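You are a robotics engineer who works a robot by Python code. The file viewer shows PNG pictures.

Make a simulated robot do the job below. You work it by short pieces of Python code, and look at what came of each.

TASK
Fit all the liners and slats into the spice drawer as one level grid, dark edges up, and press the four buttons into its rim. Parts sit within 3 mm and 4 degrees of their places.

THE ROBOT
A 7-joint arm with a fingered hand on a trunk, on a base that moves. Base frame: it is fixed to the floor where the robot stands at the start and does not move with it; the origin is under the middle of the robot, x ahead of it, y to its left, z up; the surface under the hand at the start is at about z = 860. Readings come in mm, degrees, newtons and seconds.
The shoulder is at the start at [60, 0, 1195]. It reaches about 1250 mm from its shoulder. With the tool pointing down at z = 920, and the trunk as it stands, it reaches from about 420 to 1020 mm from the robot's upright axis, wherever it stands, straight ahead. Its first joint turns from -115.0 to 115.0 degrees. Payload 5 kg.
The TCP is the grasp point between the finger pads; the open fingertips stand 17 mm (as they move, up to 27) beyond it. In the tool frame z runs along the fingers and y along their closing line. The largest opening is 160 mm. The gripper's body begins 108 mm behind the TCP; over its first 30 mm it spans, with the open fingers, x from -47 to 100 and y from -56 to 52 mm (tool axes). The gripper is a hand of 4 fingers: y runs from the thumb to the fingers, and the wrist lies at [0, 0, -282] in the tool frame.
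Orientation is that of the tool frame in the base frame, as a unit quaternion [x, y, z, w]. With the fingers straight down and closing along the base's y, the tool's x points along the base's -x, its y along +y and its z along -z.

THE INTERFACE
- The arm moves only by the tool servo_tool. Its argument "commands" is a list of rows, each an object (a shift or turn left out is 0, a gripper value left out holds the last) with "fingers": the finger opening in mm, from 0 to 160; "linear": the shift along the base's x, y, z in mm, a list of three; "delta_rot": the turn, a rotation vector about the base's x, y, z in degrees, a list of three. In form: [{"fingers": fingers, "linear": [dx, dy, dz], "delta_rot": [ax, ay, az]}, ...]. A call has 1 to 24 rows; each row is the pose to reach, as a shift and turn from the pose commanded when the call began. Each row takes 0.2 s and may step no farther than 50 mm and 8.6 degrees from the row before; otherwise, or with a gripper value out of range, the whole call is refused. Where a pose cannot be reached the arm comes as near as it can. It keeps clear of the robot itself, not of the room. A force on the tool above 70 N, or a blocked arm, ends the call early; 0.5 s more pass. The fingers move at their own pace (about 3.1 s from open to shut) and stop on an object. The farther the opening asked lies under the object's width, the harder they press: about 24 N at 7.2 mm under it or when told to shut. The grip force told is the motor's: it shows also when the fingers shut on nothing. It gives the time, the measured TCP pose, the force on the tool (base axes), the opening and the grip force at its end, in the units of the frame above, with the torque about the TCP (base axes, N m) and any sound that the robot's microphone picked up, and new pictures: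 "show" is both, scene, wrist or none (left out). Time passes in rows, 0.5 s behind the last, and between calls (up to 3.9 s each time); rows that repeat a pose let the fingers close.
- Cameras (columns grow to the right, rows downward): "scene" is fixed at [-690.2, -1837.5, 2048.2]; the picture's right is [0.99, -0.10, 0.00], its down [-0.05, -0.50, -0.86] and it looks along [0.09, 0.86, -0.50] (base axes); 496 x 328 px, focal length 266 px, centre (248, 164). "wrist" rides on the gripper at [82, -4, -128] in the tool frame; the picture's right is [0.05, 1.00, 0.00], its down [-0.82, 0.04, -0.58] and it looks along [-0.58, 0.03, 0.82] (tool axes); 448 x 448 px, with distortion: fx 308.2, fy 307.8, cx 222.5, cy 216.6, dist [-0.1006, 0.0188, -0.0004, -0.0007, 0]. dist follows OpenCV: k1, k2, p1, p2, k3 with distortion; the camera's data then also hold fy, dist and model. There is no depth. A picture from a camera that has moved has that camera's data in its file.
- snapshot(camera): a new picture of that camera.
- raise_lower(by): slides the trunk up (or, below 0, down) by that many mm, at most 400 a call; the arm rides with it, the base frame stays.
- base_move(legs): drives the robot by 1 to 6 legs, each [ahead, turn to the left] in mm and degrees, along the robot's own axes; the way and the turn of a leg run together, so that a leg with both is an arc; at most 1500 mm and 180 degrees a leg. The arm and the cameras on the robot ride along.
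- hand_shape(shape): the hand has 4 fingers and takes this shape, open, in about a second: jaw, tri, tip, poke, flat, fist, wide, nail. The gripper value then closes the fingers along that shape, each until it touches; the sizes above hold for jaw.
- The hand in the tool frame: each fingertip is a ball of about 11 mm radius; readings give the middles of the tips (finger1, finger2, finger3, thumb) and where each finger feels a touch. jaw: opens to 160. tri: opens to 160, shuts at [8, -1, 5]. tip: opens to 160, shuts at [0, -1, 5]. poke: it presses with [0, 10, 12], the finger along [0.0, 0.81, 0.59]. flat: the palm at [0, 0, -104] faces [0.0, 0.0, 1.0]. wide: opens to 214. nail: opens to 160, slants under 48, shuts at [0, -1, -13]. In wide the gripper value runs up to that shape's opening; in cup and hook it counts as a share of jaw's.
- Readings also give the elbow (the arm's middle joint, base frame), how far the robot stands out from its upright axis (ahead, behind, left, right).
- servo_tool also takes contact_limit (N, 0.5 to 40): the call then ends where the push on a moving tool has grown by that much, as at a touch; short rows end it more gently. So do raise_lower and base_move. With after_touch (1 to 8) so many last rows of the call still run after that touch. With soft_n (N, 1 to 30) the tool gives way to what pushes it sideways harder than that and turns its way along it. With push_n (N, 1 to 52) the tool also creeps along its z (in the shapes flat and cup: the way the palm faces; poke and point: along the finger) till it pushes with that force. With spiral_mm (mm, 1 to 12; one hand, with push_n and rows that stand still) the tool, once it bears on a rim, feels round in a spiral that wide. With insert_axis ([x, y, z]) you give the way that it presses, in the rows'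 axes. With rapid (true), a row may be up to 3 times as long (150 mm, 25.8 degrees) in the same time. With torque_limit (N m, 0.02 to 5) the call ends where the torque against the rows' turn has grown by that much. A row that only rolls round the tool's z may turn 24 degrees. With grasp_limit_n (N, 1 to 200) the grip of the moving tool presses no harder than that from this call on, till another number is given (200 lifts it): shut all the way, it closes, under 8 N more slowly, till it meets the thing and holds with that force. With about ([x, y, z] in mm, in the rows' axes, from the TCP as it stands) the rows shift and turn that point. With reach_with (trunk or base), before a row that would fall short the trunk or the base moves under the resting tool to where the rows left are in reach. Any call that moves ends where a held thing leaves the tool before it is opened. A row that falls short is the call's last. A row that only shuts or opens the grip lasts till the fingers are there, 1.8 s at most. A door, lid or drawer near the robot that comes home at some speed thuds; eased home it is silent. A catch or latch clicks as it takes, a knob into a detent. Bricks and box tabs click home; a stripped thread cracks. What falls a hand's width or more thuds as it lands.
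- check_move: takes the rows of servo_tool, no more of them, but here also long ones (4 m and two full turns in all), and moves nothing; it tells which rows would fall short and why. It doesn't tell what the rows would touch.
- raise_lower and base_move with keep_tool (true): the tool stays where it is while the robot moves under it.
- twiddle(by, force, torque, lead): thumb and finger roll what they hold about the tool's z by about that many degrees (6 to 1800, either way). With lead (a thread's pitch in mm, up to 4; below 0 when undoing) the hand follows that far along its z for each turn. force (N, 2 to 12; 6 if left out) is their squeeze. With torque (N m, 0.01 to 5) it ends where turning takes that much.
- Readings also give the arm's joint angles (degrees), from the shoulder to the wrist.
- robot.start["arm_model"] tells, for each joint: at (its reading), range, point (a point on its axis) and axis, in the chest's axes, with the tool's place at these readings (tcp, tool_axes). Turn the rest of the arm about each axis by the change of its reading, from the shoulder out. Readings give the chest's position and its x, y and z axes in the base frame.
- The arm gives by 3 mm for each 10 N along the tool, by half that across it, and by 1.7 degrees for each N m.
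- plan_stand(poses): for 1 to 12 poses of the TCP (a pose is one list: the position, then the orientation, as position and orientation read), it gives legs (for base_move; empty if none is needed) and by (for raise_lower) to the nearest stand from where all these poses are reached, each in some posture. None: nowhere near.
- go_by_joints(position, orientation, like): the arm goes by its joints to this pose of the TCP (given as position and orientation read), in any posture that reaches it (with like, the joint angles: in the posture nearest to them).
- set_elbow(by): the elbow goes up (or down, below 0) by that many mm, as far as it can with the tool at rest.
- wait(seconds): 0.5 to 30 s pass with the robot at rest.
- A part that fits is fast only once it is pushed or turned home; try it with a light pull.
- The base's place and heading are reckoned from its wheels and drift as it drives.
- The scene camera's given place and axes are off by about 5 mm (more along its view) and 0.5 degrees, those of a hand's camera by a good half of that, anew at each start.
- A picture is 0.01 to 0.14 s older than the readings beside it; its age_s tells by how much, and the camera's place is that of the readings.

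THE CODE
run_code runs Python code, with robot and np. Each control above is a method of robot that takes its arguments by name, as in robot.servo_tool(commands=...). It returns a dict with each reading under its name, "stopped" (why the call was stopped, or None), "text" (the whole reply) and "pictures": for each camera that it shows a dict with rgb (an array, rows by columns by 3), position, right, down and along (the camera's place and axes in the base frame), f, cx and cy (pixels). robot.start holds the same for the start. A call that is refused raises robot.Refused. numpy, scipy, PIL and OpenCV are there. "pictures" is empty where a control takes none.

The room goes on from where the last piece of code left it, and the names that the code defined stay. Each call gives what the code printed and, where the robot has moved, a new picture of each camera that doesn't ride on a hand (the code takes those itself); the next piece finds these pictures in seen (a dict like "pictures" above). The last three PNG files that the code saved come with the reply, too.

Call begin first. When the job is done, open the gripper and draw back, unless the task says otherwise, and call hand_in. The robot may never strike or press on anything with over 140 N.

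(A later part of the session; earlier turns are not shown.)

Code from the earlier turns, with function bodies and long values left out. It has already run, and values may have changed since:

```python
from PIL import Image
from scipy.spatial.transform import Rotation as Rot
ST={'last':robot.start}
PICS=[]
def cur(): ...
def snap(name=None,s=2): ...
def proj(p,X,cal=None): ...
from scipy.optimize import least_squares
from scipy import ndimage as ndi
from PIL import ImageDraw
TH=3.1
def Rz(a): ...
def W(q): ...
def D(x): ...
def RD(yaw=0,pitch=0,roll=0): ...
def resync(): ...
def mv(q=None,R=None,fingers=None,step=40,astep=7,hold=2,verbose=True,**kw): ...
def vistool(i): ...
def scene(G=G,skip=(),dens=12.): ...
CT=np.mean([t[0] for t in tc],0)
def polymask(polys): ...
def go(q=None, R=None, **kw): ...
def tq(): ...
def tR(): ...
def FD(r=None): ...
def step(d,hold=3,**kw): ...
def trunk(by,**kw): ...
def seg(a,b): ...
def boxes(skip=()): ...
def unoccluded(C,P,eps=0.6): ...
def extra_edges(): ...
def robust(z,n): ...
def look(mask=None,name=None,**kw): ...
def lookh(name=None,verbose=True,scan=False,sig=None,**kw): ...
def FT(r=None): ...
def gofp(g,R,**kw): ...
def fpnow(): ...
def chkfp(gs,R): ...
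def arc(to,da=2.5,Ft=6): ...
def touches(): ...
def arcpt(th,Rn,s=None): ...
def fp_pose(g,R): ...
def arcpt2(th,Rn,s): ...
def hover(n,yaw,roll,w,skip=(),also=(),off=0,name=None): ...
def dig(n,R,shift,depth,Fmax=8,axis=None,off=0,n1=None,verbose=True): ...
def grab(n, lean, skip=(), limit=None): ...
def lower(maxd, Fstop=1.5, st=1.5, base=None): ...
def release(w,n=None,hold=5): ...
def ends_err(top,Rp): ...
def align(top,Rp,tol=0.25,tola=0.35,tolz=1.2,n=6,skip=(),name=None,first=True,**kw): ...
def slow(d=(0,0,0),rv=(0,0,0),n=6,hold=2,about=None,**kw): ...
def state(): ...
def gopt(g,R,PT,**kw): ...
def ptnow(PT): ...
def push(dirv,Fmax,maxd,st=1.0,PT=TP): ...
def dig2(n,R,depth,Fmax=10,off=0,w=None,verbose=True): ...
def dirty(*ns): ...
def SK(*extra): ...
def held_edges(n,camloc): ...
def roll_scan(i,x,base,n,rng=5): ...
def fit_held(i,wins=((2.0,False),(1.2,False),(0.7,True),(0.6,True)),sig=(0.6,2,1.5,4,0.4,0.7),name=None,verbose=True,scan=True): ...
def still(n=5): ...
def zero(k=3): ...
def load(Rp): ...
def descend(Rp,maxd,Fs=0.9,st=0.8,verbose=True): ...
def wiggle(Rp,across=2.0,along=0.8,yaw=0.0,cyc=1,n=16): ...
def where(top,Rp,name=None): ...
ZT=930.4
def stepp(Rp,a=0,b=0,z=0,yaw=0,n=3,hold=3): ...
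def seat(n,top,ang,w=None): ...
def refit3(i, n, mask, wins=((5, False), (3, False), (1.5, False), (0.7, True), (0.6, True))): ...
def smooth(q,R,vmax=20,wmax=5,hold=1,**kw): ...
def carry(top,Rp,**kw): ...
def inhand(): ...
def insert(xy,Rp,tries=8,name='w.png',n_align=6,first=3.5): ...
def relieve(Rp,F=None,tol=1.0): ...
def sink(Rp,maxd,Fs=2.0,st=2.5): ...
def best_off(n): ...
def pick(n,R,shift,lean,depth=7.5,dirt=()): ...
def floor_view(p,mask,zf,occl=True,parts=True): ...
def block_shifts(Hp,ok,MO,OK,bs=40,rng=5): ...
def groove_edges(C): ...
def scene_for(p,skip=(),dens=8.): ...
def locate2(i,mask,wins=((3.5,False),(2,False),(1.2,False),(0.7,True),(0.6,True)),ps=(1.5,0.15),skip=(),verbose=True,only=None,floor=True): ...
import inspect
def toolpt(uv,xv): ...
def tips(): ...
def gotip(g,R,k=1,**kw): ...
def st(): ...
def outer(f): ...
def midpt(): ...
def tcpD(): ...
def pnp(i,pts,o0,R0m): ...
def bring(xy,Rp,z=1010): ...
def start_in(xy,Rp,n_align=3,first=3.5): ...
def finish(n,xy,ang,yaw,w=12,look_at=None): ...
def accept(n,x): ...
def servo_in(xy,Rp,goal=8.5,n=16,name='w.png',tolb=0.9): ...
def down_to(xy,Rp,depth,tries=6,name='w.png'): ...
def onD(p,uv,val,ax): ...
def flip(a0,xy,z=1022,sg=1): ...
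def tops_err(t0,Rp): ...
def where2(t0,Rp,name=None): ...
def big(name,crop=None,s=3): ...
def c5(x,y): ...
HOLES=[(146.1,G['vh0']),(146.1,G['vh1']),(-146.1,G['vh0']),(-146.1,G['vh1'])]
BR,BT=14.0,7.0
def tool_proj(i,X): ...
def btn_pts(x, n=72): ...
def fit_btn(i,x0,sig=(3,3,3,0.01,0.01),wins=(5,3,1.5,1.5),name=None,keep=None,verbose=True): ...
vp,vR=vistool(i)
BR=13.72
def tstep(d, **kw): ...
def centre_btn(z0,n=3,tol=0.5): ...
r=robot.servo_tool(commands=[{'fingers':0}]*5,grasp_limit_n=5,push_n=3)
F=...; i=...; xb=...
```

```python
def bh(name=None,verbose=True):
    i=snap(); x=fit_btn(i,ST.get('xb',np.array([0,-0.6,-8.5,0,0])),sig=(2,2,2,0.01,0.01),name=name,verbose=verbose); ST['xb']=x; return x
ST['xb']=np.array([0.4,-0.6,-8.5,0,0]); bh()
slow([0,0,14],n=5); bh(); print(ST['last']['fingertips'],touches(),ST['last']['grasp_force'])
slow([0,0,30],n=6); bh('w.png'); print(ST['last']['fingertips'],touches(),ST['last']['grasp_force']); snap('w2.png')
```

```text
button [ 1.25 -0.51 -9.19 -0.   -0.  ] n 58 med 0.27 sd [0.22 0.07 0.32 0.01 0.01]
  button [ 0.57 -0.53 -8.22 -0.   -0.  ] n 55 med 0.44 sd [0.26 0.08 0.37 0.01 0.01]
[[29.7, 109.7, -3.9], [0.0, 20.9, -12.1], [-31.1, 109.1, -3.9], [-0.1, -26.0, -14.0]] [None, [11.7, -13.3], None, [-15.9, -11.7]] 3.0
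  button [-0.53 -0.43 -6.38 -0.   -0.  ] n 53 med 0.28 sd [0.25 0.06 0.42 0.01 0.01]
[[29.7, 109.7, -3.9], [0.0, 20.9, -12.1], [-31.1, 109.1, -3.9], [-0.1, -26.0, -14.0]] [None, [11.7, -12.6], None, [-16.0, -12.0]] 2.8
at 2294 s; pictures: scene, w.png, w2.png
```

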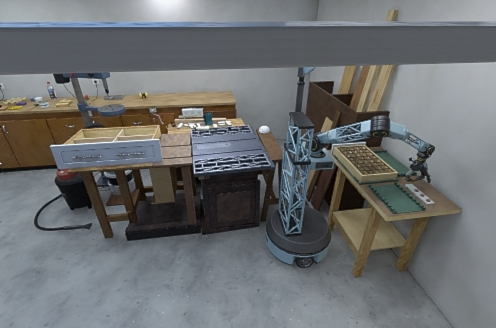

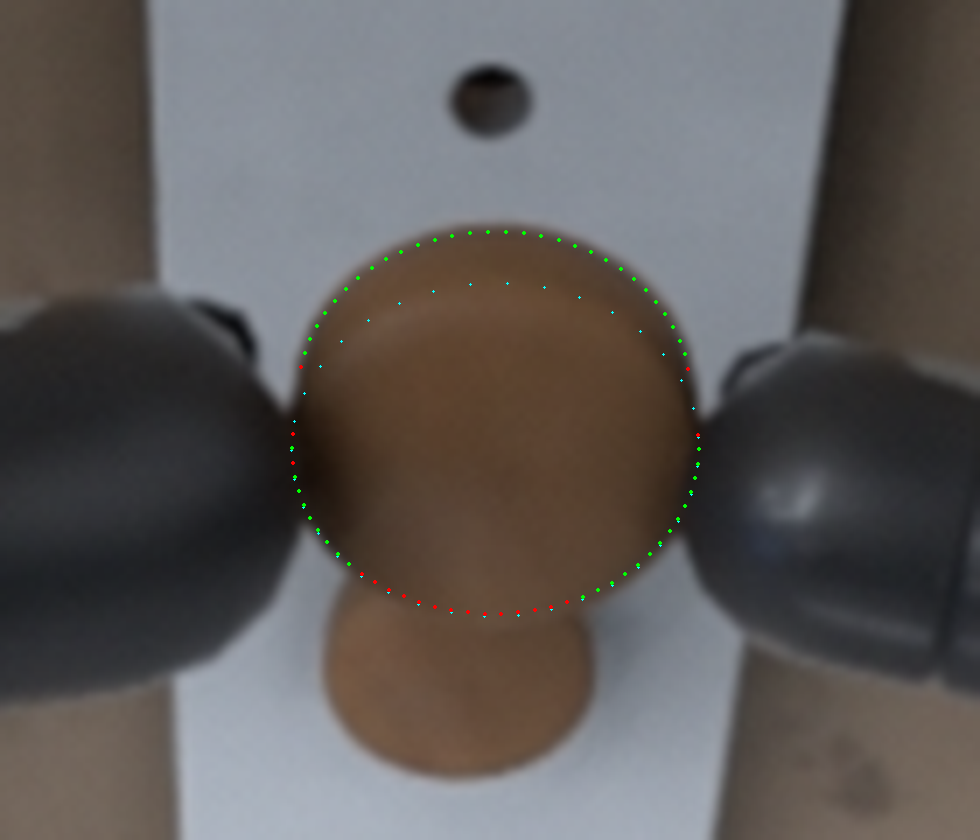

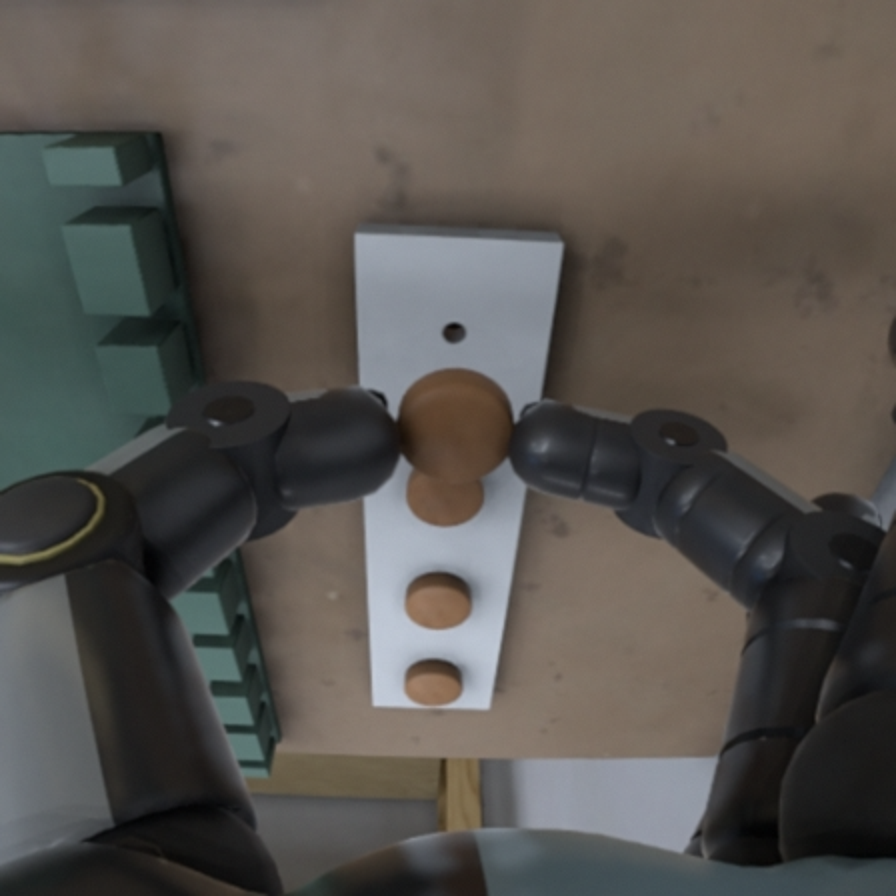

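```python
def fit_btn(i,x0,sig=(3,3,3,0.01,0.01),wins=(3.5,2.2,1.6,1.6),name=None,keep=None,verbose=True,gap=25,free=False):
    global BR,BT
    im=(PICS[i]['rgb'].astype(float)/255)**2.2; x0=np.array(x0,float); x=x0.copy(); br,bt=BR,BT
    def sil(x,low=None,br=br,bt=bt):
        Rm=Rot.from_rotvec([x[3],x[4],0],degrees=True).as_matrix(); a=np.arange(72)*2*np.pi/72
        N=np.c_[np.cos(a),np.sin(a),0*a]@Rm.T; ax=Rm[:,2]; P=x[:3]+br*N
        if low is None: low=((CT-P)*N).sum(1)>0
        return P+np.where(low[:,None],ax*bt,0),a,low
    for w in wins:
        P,a,low=sil(x); uv=tool_proj(i,P); t=np.roll(uv,-1,0)-np.roll(uv,1,0); nn=np.c_[t[:,1],-t[:,0]]; nn/=np.linalg.norm(nn,axis=1)[:,None]
        nn*=np.sign((nn*(uv-uv.mean(0))).sum(1))[:,None]
        s=np.arange(-w-1.5,w+1.51,0.125); Q=uv[:,None]+nn[:,None]*s[None,:,None]
        pr=np.stack([ndi.map_coordinates(im[...,c]**(1/2.2),[Q[...,1],Q[...,0]],order=3,mode='nearest') for c in range(3)],-1)*255
        dl=pr[:,12:]-pr[:,:-12]; sc=s[6:-6]; ref=pr[:,-4:].mean(1)-pr[:,:4].mean(1); cn=np.linalg.norm(ref,axis=1); g=(dl*ref[:,None]).sum(2)/cn[:,None]
        k=g.argmax(1); off=np.zeros(72)
        for j in range(72):
            wt=np.clip(g[j]-0.5*g[j,k[j]],0,None)*(np.abs(sc-sc[k[j]])<1.6); off[j]=(wt*sc).sum()/max(wt.sum(),1e-9)
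        ok=(cn>14)&(k>0)&(k<len(sc)-1)&(low==np.roll(low,1))&(low==np.roll(low,-1))
        if gap: ok&=np.abs(np.cos(a))>np.sin(np.radians(gap))
        tg=uv+nn*off[:,None]
        f=lambda y:np.r_[((tool_proj(i,sil(y,low)[0])-tg)*nn).sum(1)[ok]/0.25,(y-x0)/np.array(sig)]
        r=least_squares(f,x,loss=lambda z:robust(z,int(ok.sum())),f_scale=1.5); x=r.x
    sd=np.sqrt(np.diag(np.linalg.inv(r.jac.T@r.jac)))
    if verbose: print('  button',x,'n',ok.sum(),'med %.2f'%(np.median(np.abs(r.fun[:-5]))*.25),'sd',sd)
    if name:
        c=uv.mean(0); x1,y1=int(c[0]-70),int(c[1]-70); S=7; I=Image.fromarray(PICS[i]['rgb']).crop((x1,y1,x1+140,y1+130)).resize((140*S,130*S),Image.LANCZOS); d=ImageDraw.Draw(I)
        for q in tool_proj(i,sil(x,np.zeros(72,bool))[0])[::2]: a,b=(q[0]-x1+.5)*S,(q[1]-y1+.5)*S; d.ellipse([a-1,b-1,a+1,b+1],fill=(0,255,255))
        for q,o in zip(tool_proj(i,sil(x)[0]),ok): a,b=(q[0]-x1+.5)*S,(q[1]-y1+.5)*S; d.ellipse([a-1.5,b-1.5,a+1.5,b+1.5],fill=(0,255,0) if o else (255,0,0))
        I.save(name)
    return x
n=len(PICS); print(n)
for BR,BT in[(14,7.5),(13.9,7)]:
  print(BR,BT)
  for j in range(n-12,n):
    z=PICS[j]['tcp'][0][2]; z0=max(877-z,-8.5)*-1 if False else max(z-877.5,-8.5) if z<900 and j<n-6 else -8.5
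    print(j,round(z,1),PICS[j]['read']['grip_width'],end=''); fit_btn(j,[0,0,z0,0,0],sig=(3,3,3,2,8))
```

```text
508
14 7.5
496 894.8 37.3  button [-2.37  1.63 20.03 -0.66 -2.1 ] n 51 med 0.05 sd [0.17 0.11 0.41 1.14 1.04]
497 884.9 37.3  button [ 0.58  0.42 10.25 -0.13 -2.81] n 51 med 0.07 sd [0.16 0.1  0.39 1.1  1.02]
498 885.5 37.3  button [-0.35  0.14 10.14 -0.93 -2.4 ] n 51 med 0.08 sd [0.17 0.1  0.41 1.07 1.03]
499 870.6 37.3  button [-0.34 -0.13 -5.23 -0.43 -3.62] n 51 med 0.06 sd [0.18 0.09 0.37 0.86 0.89]
500 869.8 37.1  button [-1.19 -0.38 -5.26 -0.72 -3.15] n 51 med 0.06 sd [0.19 0.08 0.38 0.82 0.86]
501 870.4 24.6  button [-1.5  -0.31 -5.73 -0.91 -4.46] n 51 med 0.09 sd [0.21 0.1  0.41 0.91 0.98]
502 871.6 23.9  button [-1.57 -0.47 -5.1  -0.77 -4.88] n 51 med 0.10 sd [0.23 0.11 0.46 1.01 1.1 ]
503 874.7 23.7  button [-0.96 -0.5  -5.7  -1.7  -2.94] n 49 med 0.07 sd [0.23 0.11 0.44 0.95 0.95]
504 874.7 23.7  button [-0.8  -0.4  -5.94 -1.05 -2.71] n 48 med 0.09 sd [0.22 0.1  0.43 0.9  0.92]
505 888.2 23.7  button [-1.46 -0.42 -4.89 -1.51 -3.7 ] n 51 med 0.08 sd [0.18 0.09 0.37 0.85 0.95]
506 918.0 23.7  button [-0.94 -0.52 -6.02 -1.95 -0.6 ] n 41 med 0.05 sd [0.19 0.07 0.37 0.7  0.89]
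507 918.0 23.7  button [-0.94 -0.51 -6.02 -1.77 -0.56] n 41 med 0.04 sd [0.19 0.07 0.37 0.69 0.88]
13.9 7
496 894.8 37.3  button [-1.39  1.53 18.64 -0.77 -3.03] n 51 med 0.05 sd [0.17 0.1  0.42 1.14 1.06]
497 884.9 37.3  button [ 1.52  0.33  8.98 -0.19 -3.75] n 51 med 0.06 sd [0.16 0.1  0.39 1.1  1.05]
498 885.5 37.3  button [ 0.64  0.05  8.8  -1.   -3.22] n 51 med 0.08 sd [0.18 0.1  0.41 1.06 1.05]
499 870.6 37.3  button [ 0.64 -0.21 -6.4  -0.47 -4.42] n 51 med 0.06 sd [0.19 0.09 0.38 0.85 0.91]
500 869.8 37.1  button [-0.17 -0.45 -6.46 -0.77 -3.9 ] n 51 med 0.06 sd [0.2  0.08 0.4  0.81 0.89]
501 870.4 24.6  button [-0.5  -0.38 -6.89 -0.94 -5.28] n 51 med 0.09 sd [0.22 0.09 0.43 0.9  1.01]
502 871.6 23.9  button [-0.57 -0.54 -6.28 -0.79 -5.66] n 51 med 0.10 sd [0.24 0.11 0.48 1.02 1.14]
503 874.7 23.7  button [-0.01 -0.54 -6.78 -1.59 -3.94] n 50 med 0.08 sd [0.25 0.11 0.47 0.93 1.01]
504 874.7 23.7  button [ 0.23 -0.48 -7.14 -1.12 -3.49] n 49 med 0.08 sd [0.22 0.09 0.42 0.88 0.91]
505 888.2 23.7  button [-0.46 -0.49 -6.05 -1.55 -4.55] n 51 med 0.08 sd [0.19 0.08 0.38 0.84 0.98]
506 918.0 23.7  button [ 0.06 -0.59 -7.17 -1.99 -1.55] n 41 med 0.04 sd [0.19 0.07 0.37 0.7  0.89]
507 918.0 23.7  button [ 0.06 -0.58 -7.16 -1.83 -1.51] n 41 med 0.04 sd [0.19 0.07 0.37 0.69 0.89]
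at 2294 s; pictures: none, as the robot has not moved
```

```python
for BR,BT in[(13.8,7.5),(13.8,8.2),(14,8.5)]:
    print(BR,BT)
    for j,z0 in((496,18),(499,-7)):
        xs=[fit_btn(j,[-60*k,1,z0,0,0],sig=(3,3,3,.01,.01),verbose=False,gap=0 if k else 25) for k in range(3)]
        print(np.array(xs)[:,[0,2]].ravel(), fit_btn(j,xs[0],sig=(3,3,3,2,8),verbose=False))
fit_btn(499,[0,0,-7,0,0],name='w.png');
```

```text
13.8 7.5
[  -1.02   17.35  -60.66   16.65 -119.37   15.52] [-1.27  1.53 18.1  -0.63 -2.  ]
[   1.39   -8.27  -57.99   -8.97 -116.11  -10.2 ] [ 0.74 -0.22 -6.86 -0.42 -3.45]
13.8 8.2
[  -1.86   18.53  -62.61   18.3  -122.79   17.62] [-1.95  1.59 18.8  -0.48 -0.7 ]
[   0.42   -7.13  -60.02   -7.58 -119.88   -8.29] [ 0.04 -0.17 -6.23 -0.35 -2.35]
14 8.5
[  -3.3    20.91  -65.19   20.78 -126.58   20.19] [-3.36  1.73 21.08 -0.45 -0.38]
[  -1.01   -5.13  -62.62   -5.51 -123.7    -6.15] [-1.35 -0.06 -4.34 -0.33 -2.07]
  button [-1.01 -0.05 -5.13 -0.   -0.  ] n 51 med 0.10 sd [0.12 0.04 0.18 0.01 0.01]
at 2294 s; pictures: w.png
```

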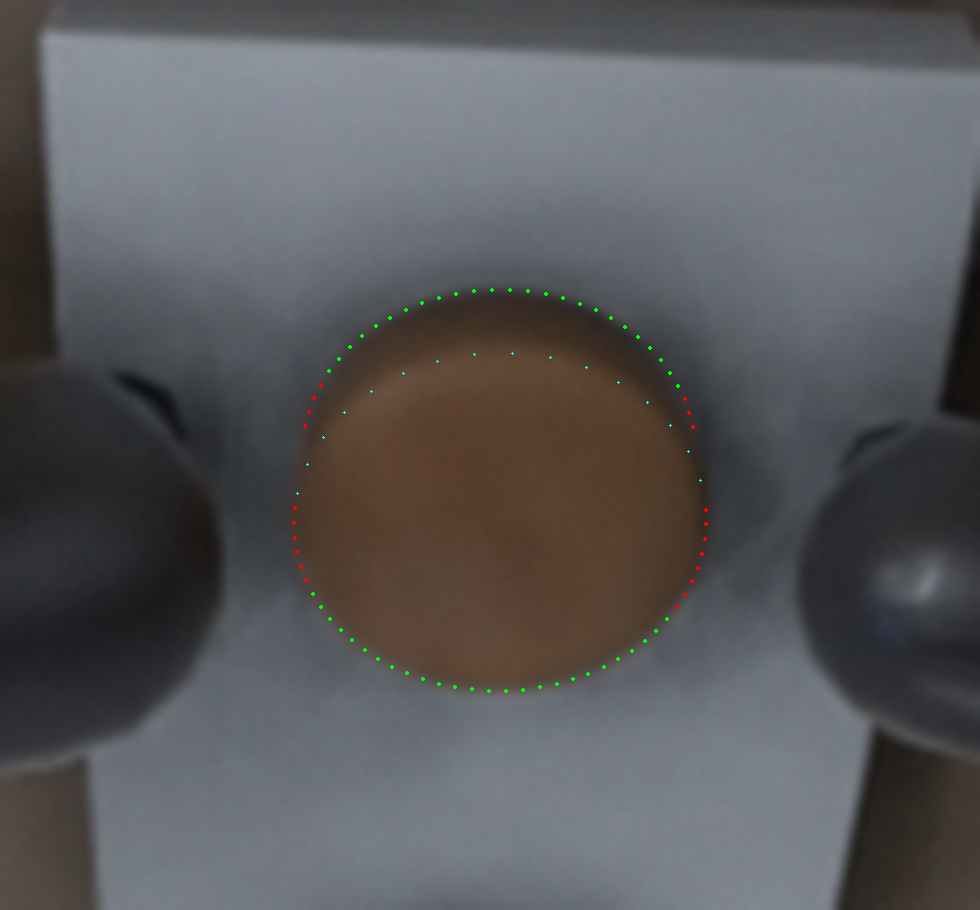

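```python
BR,BT=13.75,8.2
MASKN=polymask([[(0,470),(90,455),(160,405),(215,368),(300,378),(385,378),(395,356),(455,354),(520,380),(545,390),(700,398),(738,442),(850,482),(872,482),(872,290),(896,290),(896,896),(690,896),(695,840),(730,622),(618,535),(520,505),(455,496),(390,505),(302,530),(190,615),(272,850),(285,896),(0,896)],[(270,896),(400,835),(540,815),(700,845),(700,896)]])
def bh(name=None,verbose=True,i=None):
    if i is None: i=snap()
    x0=ST['xb'].copy(); x=fit_btn(i,x0,sig=(1,1,1,2,4),name=name,verbose=verbose); ST['xb']=x; return x
def stem(x=None,L=16.):
    x=ST['xb'] if x is None else x; return x[:3]+Rot.from_rotvec([x[3],x[4],0],degrees=True).apply([0,0,L])
ST['xb']=np.array([0.3,-0.55,-7.2,-1.5,0]); bh()
R=RD(-90,0,0); hu,hv=HOLES[0]
smooth([205,-360,995],R,vmax=15); bh()
smooth([hu,hv,990],R,vmax=20)
ST['fix']=np.array([2.6,0.9,0,-0.15,0.2,0.05])
look(mask=MASKN,name='w2.png',wins=((7,False),(3.5,False),(2,False),(1.2,False),(0.7,True),(0.6,True))); bh('w.png',i=ST['pic']); print(ST['last']['grasp_force'],ST['last']['fingertips'])
```

```text
button [-0.37 -0.58 -7.27 -2.08  0.36] n 43 med 0.05 sd [0.17 0.08 0.34 0.74 0.85]
  button [-0.52 -0.5  -6.77 -1.37 -1.46] n 48 med 0.09 sd [0.18 0.1  0.36 0.89 0.89]
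  look 510 D [ 145.19 -149.35  986.17] bias [ 1.2   0.85 -3.58] [-0.24  0.42  0.11] fix [ 0.75  2.27 -1.9  -0.37  0.31  0.11] n 200 floor 0 med 0.25 fl 0.00 sd [0.36 0.31 0.28 0.09 0.11 0.05]
  button [-0.28 -0.64 -7.07 -2.95 -0.9 ] n 49 med 0.16 sd [0.2  0.11 0.4  0.96 0.93]
3.0 [[29.7, 109.7, -3.9], [0.0, 20.9, -12.1], [-31.1, 109.1, -3.9], [-0.1, -26.0, -14.0]]
at 2300 s; pictures: scene, w2.png, w.png
```

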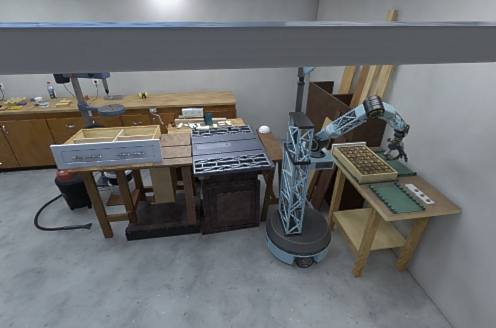

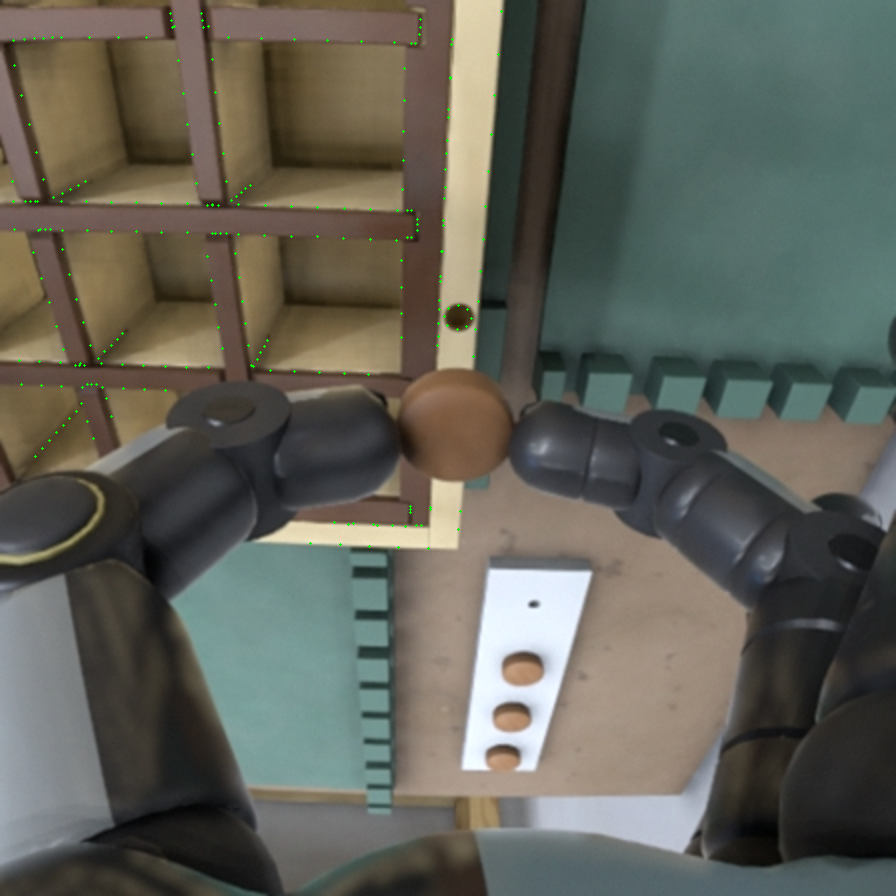

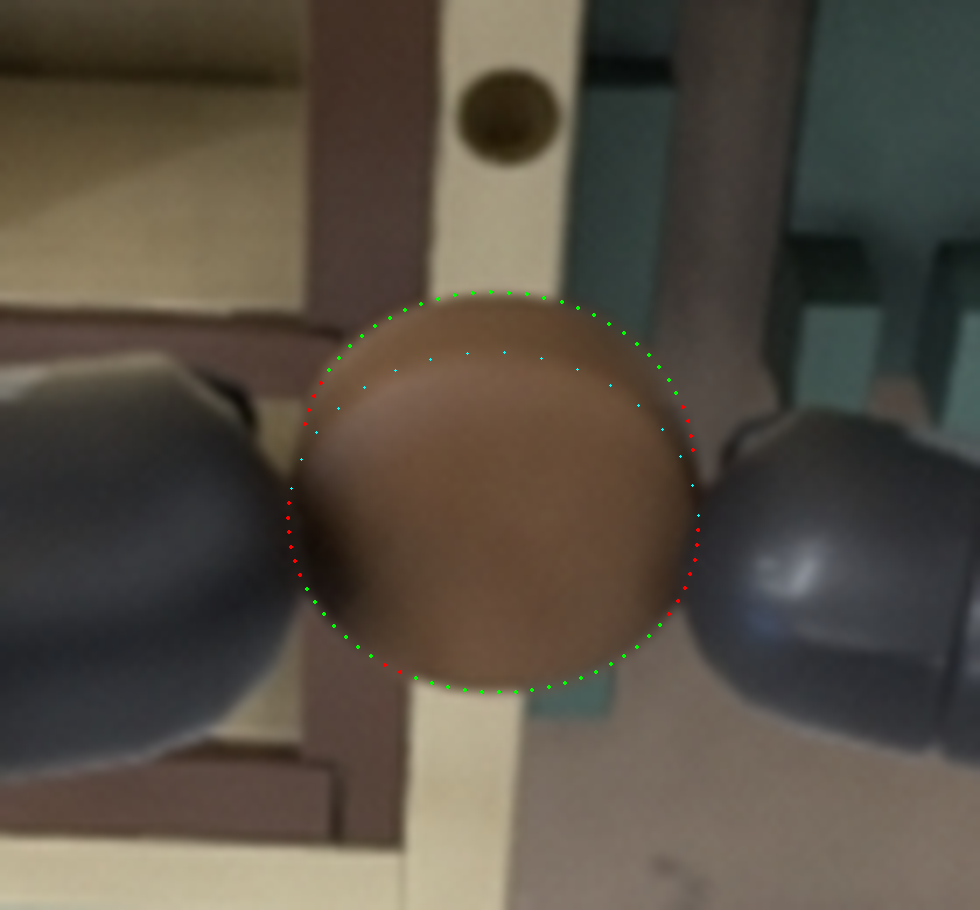

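```python
def btn_where(hole,name=None):
    look(mask=MASKN,verbose=False); i=ST['pic']; x=bh(name,verbose=False,i=i); vp,vR=ST['vis']
    tip=D(vp+vR.apply(stem())); top=D(vp+vR.apply(x[:3])); e=tip-np.array([hole[0],hole[1],ZT])
    print('  tip',e,'top',top-[hole[0],hole[1],ZT],'xb',x,'F',FD(),'g',ST['last']['grasp_force']); return e
def btn_align(hole,zt,n=5,tol=0.5):
    for k in range(n):
        e=btn_where(hole); d=np.array([0,0,zt])-e
        if np.abs(d[:2]).max()<tol and abs(d[2])<1.5: return e
        if k>0: d[:2]*=0.7
        slow(d,n=max(3,int(np.linalg.norm(d)/5)),hold=3)
    return btn_where(hole)
hole=HOLES[0]
btn_align(hole,20,n=1); e=btn_align(hole,4)
zero(2)
for k in range(12):
    d=np.r_[np.clip(-0.5*e[:2],-0.5,0.5),-1.0]
    slow(d,n=2,hold=3); e=btn_where(hole,'w.png'); F=FD()-ST['F0']
    if F[2]>1.2 or np.abs(F[:2]).max()>1.5: break
```

```text
tip [-0.65 -1.71 46.82] top [-1.59 -1.53 62.79] xb [-0.3  -0.77 -7.08 -3.82 -0.6 ] F [0.03 0.6  0.6 ] g 3.0
  tip [-1.04 -0.29 20.33] top [-1.9   0.27 36.3 ] xb [-0.03 -0.69 -7.25 -3.48 -1.95] F [ 0.   -0.48 -0.39] g 3.2
  tip [-1.06 -0.39 20.25] top [-1.87  0.26 36.22] xb [-0.05 -0.67 -7.19 -3.33 -2.28] F [ 0.   -0.48 -0.39] g 3.2
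  tip [0.26 2.22 5.96] top [-0.12  2.   21.95] xb [ 0.63 -0.67 -8.76 -1.56  0.76] F [-0.09  0.31 -0.37] g 3.1
  tip [0.13 1.6  4.29] top [-0.15  0.97 20.27] xb [ 1.01 -0.71 -9.57 -1.23  2.26] F [-0.06 -0.11  0.01] g 2.6
  tip [-0.19 -0.33  4.69] top [-0.34 -1.07 20.67] xb [ 1.26 -0.68 -9.99 -0.72  2.63] F [-0.19 -0.11  0.  ] g 2.7
  zero [-0.1   0.05 -0.03] [-0.02  0.01  0.01]
  tip [-0.03 -0.22  3.77] top [-0.27 -1.09 19.75] xb [  1.32  -0.7  -10.14  -0.99   3.05] F [0.27 0.06 0.21] g 3.2
  tip [0.12 0.14 3.73] top [ 0.12 -0.11 19.73] xb [  1.39  -0.44 -11.    -0.15   0.92] F [0.1  0.12 1.81] g 2.7
at 2311 s; pictures: scene, w.png
```

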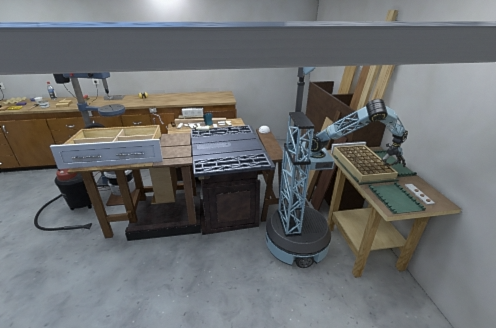

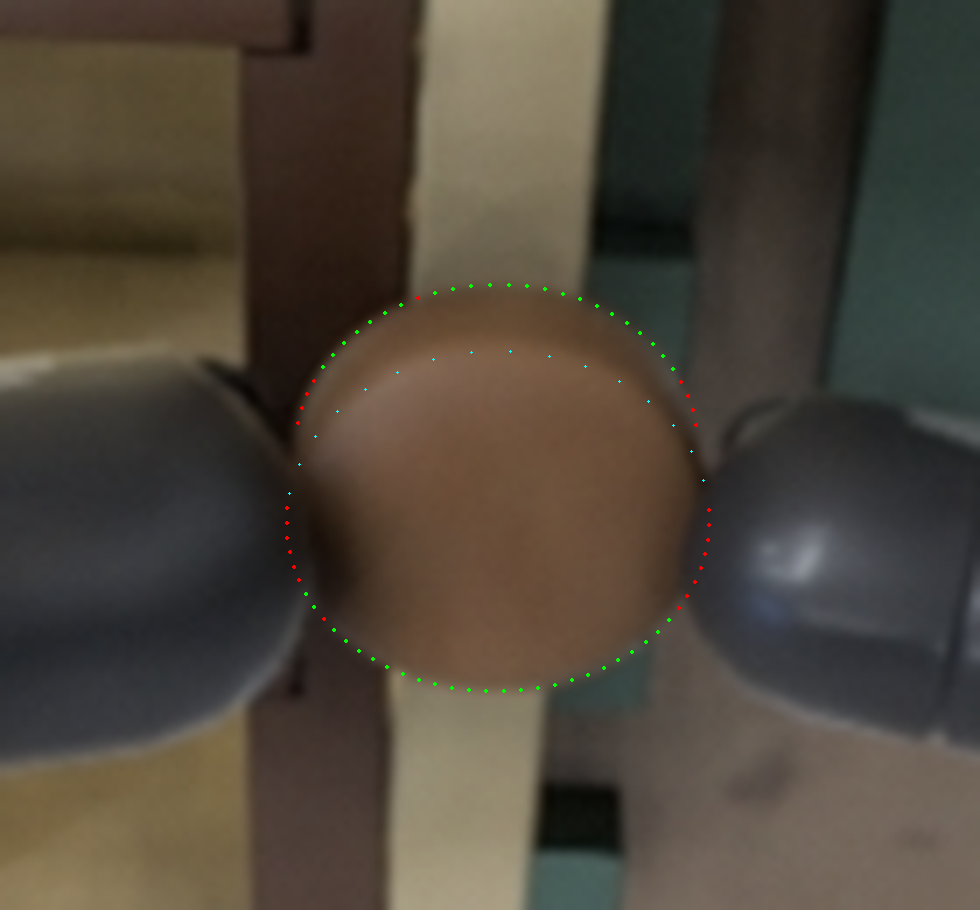

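```python
def bh(name=None,verbose=True,i=None):
    if i is None: i=snap()
    x0=ST['xb'].copy(); x0[0]=ST['bx']; x=fit_btn(i,x0,sig=(0.05,1,1.5,2,4),name=name,verbose=verbose); ST['xb']=x; return x
ST['bx']=-0.2; ST['xb']=np.array([-0.2,-0.6,-7.3,-1,0.])
for j in range(508,len(PICS)): print(j,end=''); bh(i=j)
btn_where(hole)
for d in(1.2,-1.2,-1.2,1.2):
    slow([d,0,0],n=2,hold=3); btn_where(hole)
```

```text
508  button [-0.21 -0.59 -7.58 -2.01  0.95] n 43 med 0.06 sd [0.05 0.08 0.12 0.72 0.58]
509  button [-0.22 -0.57 -7.35 -1.7  -0.44] n 47 med 0.11 sd [0.05 0.09 0.15 0.84 0.65]
510  button [-0.2  -0.66 -7.22 -3.05 -0.59] n 49 med 0.16 sd [0.05 0.11 0.15 0.94 0.67]
511  button [-0.2  -0.77 -7.26 -3.79 -0.3 ] n 50 med 0.16 sd [0.05 0.11 0.14 0.92 0.64]
512  button [-0.19 -0.66 -6.95 -3.45 -2.47] n 46 med 0.15 sd [0.05 0.12 0.15 1.2  0.75]
513  button [-0.19 -0.64 -6.9  -3.27 -2.8 ] n 48 med 0.16 sd [0.05 0.12 0.15 1.27 0.76]
514  button [-0.17 -0.6  -7.21 -2.07 -1.79] n 48 med 0.20 sd [0.05 0.13 0.15 1.19 0.67]
515  button [-0.18 -0.64 -7.24 -1.99 -1.48] n 49 med 0.21 sd [0.05 0.13 0.15 1.18 0.64]
516  button [-0.17 -0.52 -7.21 -1.73 -1.71] n 48 med 0.24 sd [0.05 0.13 0.15 1.22 0.67]
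517  button [-0.16 -0.55 -7.29 -1.49 -1.39] n 50 med 0.20 sd [0.05 0.12 0.14 1.2  0.64]
518  button [-0.16 -0.42 -7.97 -0.85 -4.22] n 50 med 0.30 sd [0.05 0.16 0.18 1.44 0.88]
  tip [ 0.34 -2.95  0.65] top [ 0.21 -1.67 16.6 ] xb [-0.16 -0.35 -7.88 -0.61 -4.55] F [0.1  0.12 1.81] g 2.7
  tip [ 1.28 -2.94  0.57] top [ 1.03 -1.85 16.54] xb [-0.17 -0.46 -7.42 -0.96 -3.88] F [-0.35  0.34  1.17] g 3.0
  tip [ 0.33 -2.26  0.17] top [-0.03 -1.48 16.15] xb [-0.16 -0.36 -6.96 -1.34 -2.84] F [0.31 0.38 0.15] g 2.9
  tip [-0.83 -2.34  0.01] top [-1.09 -1.62 15.99] xb [-0.16 -0.54 -7.01 -1.02 -2.55] F [ 0.45 -0.32  0.04] g 3.3
  tip [ 0.41 -2.55 -0.32] top [ 0.08 -1.85 15.66] xb [-0.16 -0.43 -6.82 -1.17 -2.52] F [-0.2   0.17 -0.03] g 3.0
at 2315 s; pictures: scene
```

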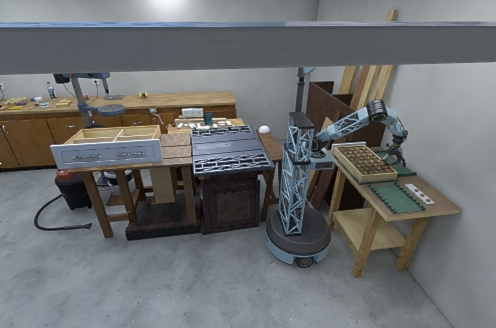

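```python
slow([-0.3,1.9,0],n=3,hold=3); e=btn_where(hole)
for k in range(10):
    d=np.r_[np.clip(-0.5*e[:2],-0.5,0.5),-0.9]
    slow(d,n=2,hold=3); e=btn_where(hole,'w.png'); F=FD()-ST['F0']
    if F[2]>2.2 or np.abs(F[:2]).max()>2: break
print(touches())
```

```text
tip [ 0.01 -0.64 -0.41] top [-0.5   0.13 15.56] xb [-0.15 -0.43 -7.   -1.84 -2.71] F [-0.1  -0.14 -0.07] g 3.2
code90:17: RuntimeWarning: overflow encountered in cast
  I=cv2.remap(lum,uv[...,0].astype(np.float32),uv[...,1].astype(np.float32),cv2.INTER_LINEAR); w=ok.astype(np.float32)
  tip [ 0.19 -1.18 -1.61] top [-0.22  0.07 14.33] xb [-0.17 -0.3  -6.99 -1.5  -4.46] F [ 0.04 -0.03 -0.31] g 2.5
  tip [ 0.2  -0.87 -1.29] top [-0.13  0.95 14.6 ] xb [-0.15 -0.42 -7.26 -1.2  -6.54] F [ 0.11 -0.12 -0.14] g 3.5
  tip [-0.25 -0.95 -2.21] top [-0.66  1.01 13.67] xb [-0.15 -0.26 -7.37 -1.49 -7.02] F [ 0.44 -0.41  0.73] g 2.8
  tip [-0.17 -0.53 -3.11] top [-0.71  1.64 12.73] xb [-0.15 -0.52 -7.82 -1.84 -7.77] F [-0.25 -0.64  0.41] g 3.1
  tip [ 0.34 -0.11 -3.46] top [-0.34  2.37 12.33] xb [-0.14 -0.44 -8.41 -2.35 -8.93] F [-0.27 -0.79  0.79] g 3.8
  tip [ 0.43 -0.12 -3.98] top [-0.43  2.09 11.84] xb [-0.15 -0.52 -8.55 -2.97 -7.98] F [-0.27 -1.17  0.86] g 3.1
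  tip [ 0.28 -0.21 -4.02] top [-0.45  2.12 11.79] xb [-0.15 -0.55 -8.49 -2.47 -8.46] F [ 0.06 -1.33  0.53] g 3.3
  tip [-0.06 -0.19 -4.1 ] top [-0.74  2.13 11.72] xb [-0.18 -0.56 -9.28 -2.27 -8.4 ] F [ 0.33 -1.4   2.54] g 4.8
[None, [11.4, -12.3], None, [-15.8, -11.8]]
at 2325 s; pictures: scene, w.png
```

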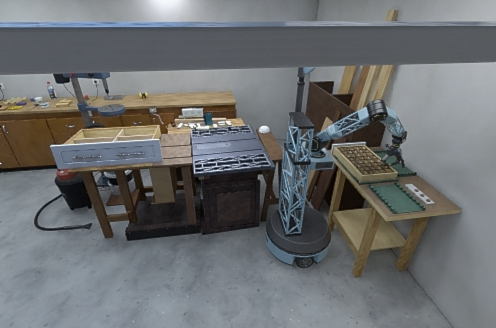

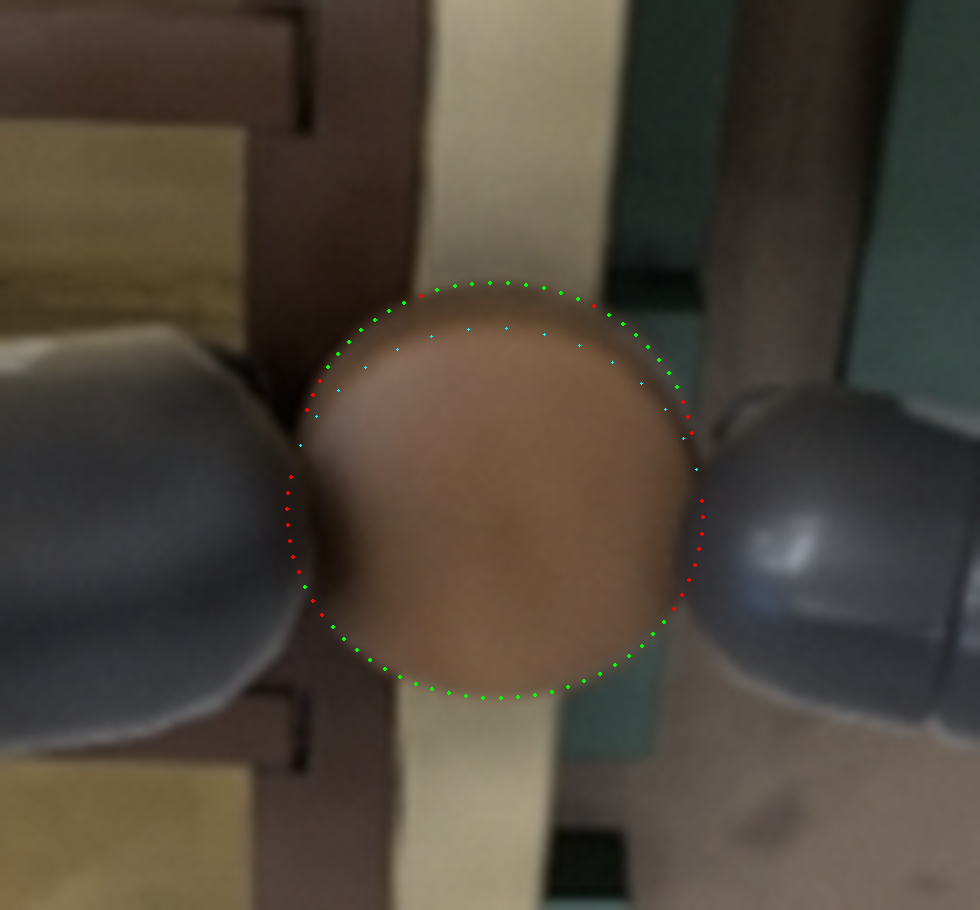

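```python
def btn_where(hole,name=None):
    look(mask=MASKN,verbose=False,floor=False); i=ST['pic']; x=bh(name,verbose=False,i=i); vp,vR=ST['vis']
    tip=D(vp+vR.apply(stem())); top=D(vp+vR.apply(x[:3])); e=tip-np.array([hole[0],hole[1],ZT]); ST['top']=top-[hole[0],hole[1],ZT]
    print('  tip',e,'top',ST['top'],'xb',x,'F',FD(),'g',ST['last']['grasp_force']); return e
for k in range(3):
    slow([0.2,-0.8,0],n=2,hold=3); e=btn_where(hole)
    if FD()[1]>-0.1 and ST['top'][1]<0.5: break
for k in range(5):
    F=FD(); slow([np.clip(F[0]/5,-.3,.3),np.clip(F[1]/3,-.4,.4),-0.7],n=2,hold=3); e=btn_where(hole,'w.png'); F=FD()-ST['F0']
    if F[2]>3.5 or np.abs(F[:2]).max()>2: break
print(touches(),[l for l in ST['last']['text'].split('\n') if 'sound' in l])
```

```text
tip [-0.11 -0.16 -4.17] top [-0.81  1.97 11.67] xb [-0.16 -0.62 -9.42 -2.32 -7.68] F [ 0.08 -1.19  2.93] g 5.0
  tip [-0.   -1.04 -6.13] top [-0.64  0.96  9.73] xb [-0.14 -0.48 -8.13 -2.14 -7.23] F [0.07 0.14 1.03] g 3.0
  tip [ 0.74 -1.83 -7.09] top [ 0.05 -0.2   8.81] xb [-0.15 -0.51 -7.41 -2.37 -5.8 ] F [-0.55  0.38  0.05] g 2.8
  tip [-0.16 -1.69 -7.94] top [-0.6  -0.01  7.97] xb [-0.16 -0.46 -7.58 -1.44 -6.04] F [0.37 0.67 0.3 ] g 3.1
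  tip [-0.08 -1.56 -7.88] top [-0.59  0.03  8.04] xb [-0.16 -0.45 -7.66 -1.68 -5.71] F [0.04 0.23 0.54] g 3.3
  tip [-0.06 -1.19 -8.33] top [-0.6  -0.19  7.63] xb [-0.17 -0.58 -8.05 -1.83 -3.62] F [-0.05 -0.29  1.39] g 2.6
  tip [-0.1  -0.9  -8.61] top [-0.42 -0.4   7.38] xb [-0.17 -0.43 -8.3  -1.02 -1.83] F [-0.24 -0.86  1.99] g 2.7
  tip [-0.25 -1.03 -8.91] top [-0.36 -0.56  7.08] xb [-0.16 -0.37 -8.53 -0.24 -1.72] F [ 0.1  -0.71  2.44] g 4.6
[None, [13.5, -11.9], None, [-14.6, -13.3]] []
at 2335 s; pictures: scene, w.png
```

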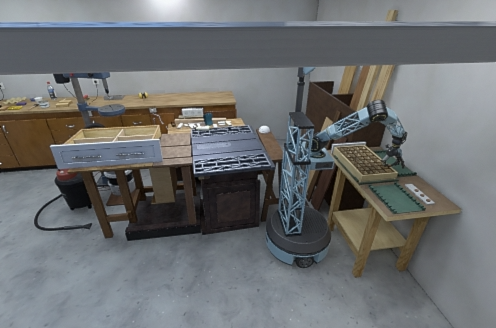

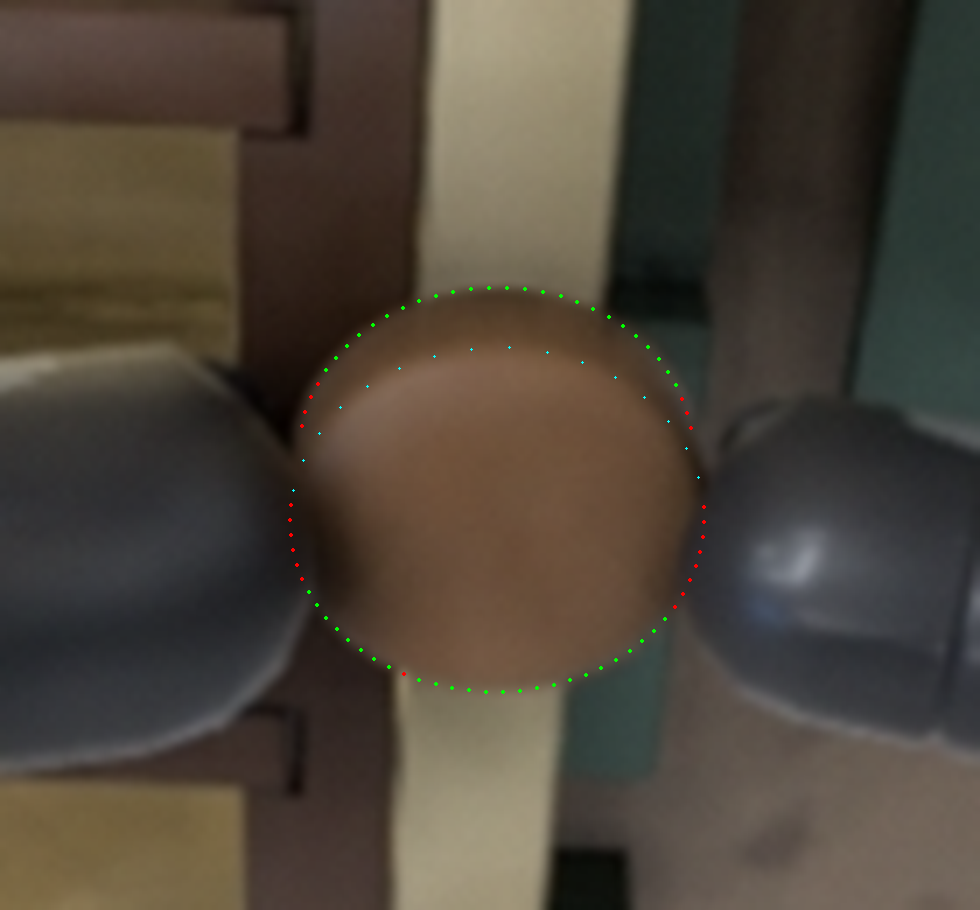

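```python
step([0,0,0.7],hold=1); r=mv(fingers=34,hold=5,verbose=False); print(r['grip_width'],FD(),touches(),r['fingertips'])
slow([0,0,30],n=6)
ST['plugged']=[0]
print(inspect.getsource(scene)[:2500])
i=snap('w2.png')
```

```text
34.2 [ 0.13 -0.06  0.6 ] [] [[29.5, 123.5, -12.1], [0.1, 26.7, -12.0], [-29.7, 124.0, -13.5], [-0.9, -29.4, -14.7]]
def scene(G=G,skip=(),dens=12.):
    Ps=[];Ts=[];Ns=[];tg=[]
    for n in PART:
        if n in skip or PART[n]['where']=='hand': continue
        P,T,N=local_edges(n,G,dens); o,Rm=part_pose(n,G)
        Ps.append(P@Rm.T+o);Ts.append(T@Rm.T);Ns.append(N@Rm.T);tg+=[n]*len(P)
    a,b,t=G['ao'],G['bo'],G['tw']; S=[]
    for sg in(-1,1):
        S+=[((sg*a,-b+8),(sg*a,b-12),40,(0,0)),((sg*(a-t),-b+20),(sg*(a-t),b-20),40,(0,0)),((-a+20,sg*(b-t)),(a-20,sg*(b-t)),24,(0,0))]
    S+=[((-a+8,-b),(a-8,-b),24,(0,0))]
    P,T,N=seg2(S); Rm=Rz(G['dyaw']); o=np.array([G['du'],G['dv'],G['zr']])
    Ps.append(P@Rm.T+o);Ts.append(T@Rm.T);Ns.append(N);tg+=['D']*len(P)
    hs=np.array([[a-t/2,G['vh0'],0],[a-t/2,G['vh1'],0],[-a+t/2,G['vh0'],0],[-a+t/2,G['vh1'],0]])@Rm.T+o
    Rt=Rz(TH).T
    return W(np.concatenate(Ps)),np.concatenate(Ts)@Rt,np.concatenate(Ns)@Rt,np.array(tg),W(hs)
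at 2340 s; pictures: scene, w2.png
```

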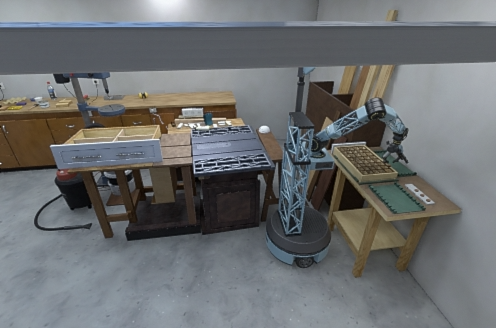

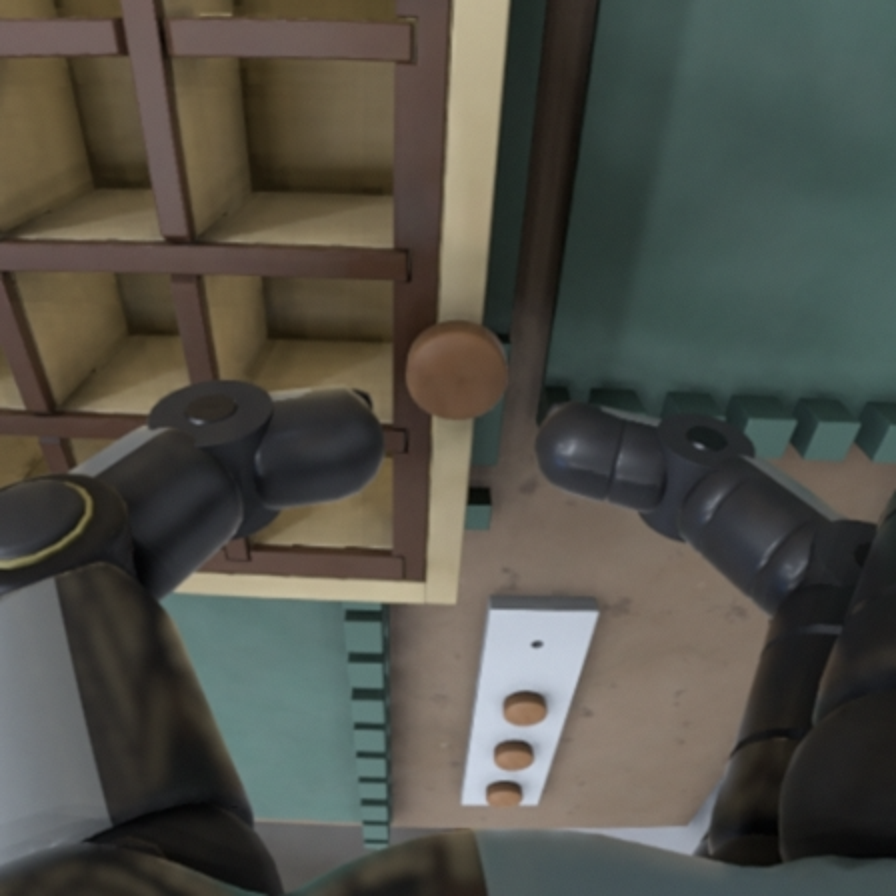

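```python
MASKO=polymask([[(0,465),(80,450),(140,400),(200,365),(300,378),(385,378),(392,440),(380,505),(285,535),(175,615),(262,850),(285,896),(0,896)],[(528,400),(700,400),(760,440),(872,490),(896,480),(896,896),(690,896),(700,840),(750,622),(640,545),(528,495)],[(270,896),(400,835),(540,815),(700,845),(700,896)]])
def seat_btn(hole,mask=MASKO,name=None):
    look(mask=mask,verbose=False,floor=False); i=ST['pic']; vp,vR=ST['vis']
    x0=np.r_[vR.inv().apply(W(np.array([hole[0],hole[1],ZT+8]))-vp),0,0]; r0=(vR.inv()*Rot.from_euler('z',0)).apply([0,0,-1]); x0[3:]=[-np.degrees(r0[1]),np.degrees(r0[0])]
    x=fit_btn(i,x0,sig=(0.05,0.5,3,0.3,0.3),gap=0,name=name,verbose=False); t=D(vp+vR.apply(x[:3]))-[hole[0],hole[1],ZT]; print('  head top',t); return t
seat_btn(hole,name='w.png')
def sounds(): return [l for l in ST['last']['text'].split('\n') if 'sound' in l.lower() or 'click' in l.lower()]
r=mv(fingers=0,hold=8,verbose=False,grasp_limit_n=8); print(r['fingertips'],r['grasp_force'])
go([hole[0]+1.0,hole[1],ZT+14],step=5,verbose=False)
for k in range(22):
    F=step([0,0,-1.0],hold=2); print(round(tq()[2],1),round(D(cur()[0])[2],1),F,touches(),sounds())
    if F[2]>24: break
snap('w2.png')
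```

```text
head top [-0.13  0.06  7.88]
[[29.5, 97.8, 3.6], [0.0, 4.9, -11.9], [-30.2, 93.6, 4.9], [-0.3, -11.6, -13.8]] 7.8
943.4 944.6 [-0.12  0.08  0.07] [] []
942.4 943.4 [-0.03  0.38 -0.1 ] [] []
941.4 942.3 [-0.2   0.22  0.52] [] []
940.4 942.3 [ 0.27 -0.78  3.  ] [] []
939.4 942.1 [ 1.31 -0.42  4.52] [] []
938.4 941.9 [0.43 0.23 8.14] [] []
937.4 941.9 [-0.68 -0.27 10.33] [] []
936.4 941.5 [-0.37 -0.2  12.56] [] []
935.4 941.5 [-0.63 -0.28 12.25] [] []
934.4 940.5 [ 0.78 -0.82 14.65] [] []
933.4 940.2 [-0.88 -1.57 17.3 ] [None, [2.7, -7.6], None, [-7.5, -7.7]] []
932.4 940.0 [-1.49 -1.57 18.87] [None, [2.0, -8.0], None, [-8.4, -7.8]] []
931.4 939.9 [-1.59 -2.01 22.29] [None, [2.0, -7.7], None, [-8.7, -6.7]] []
930.4 939.7 [ 0.69 -1.64 22.44] [None, [2.7, -7.6], None, [-8.2, -8.7]] []
929.4 939.5 [ 0.79 -2.18 25.09] [None, [3.5, -7.9], None, [-7.7, -8.1]] []
at 2355 s; pictures: scene, w.png, w2.png
```

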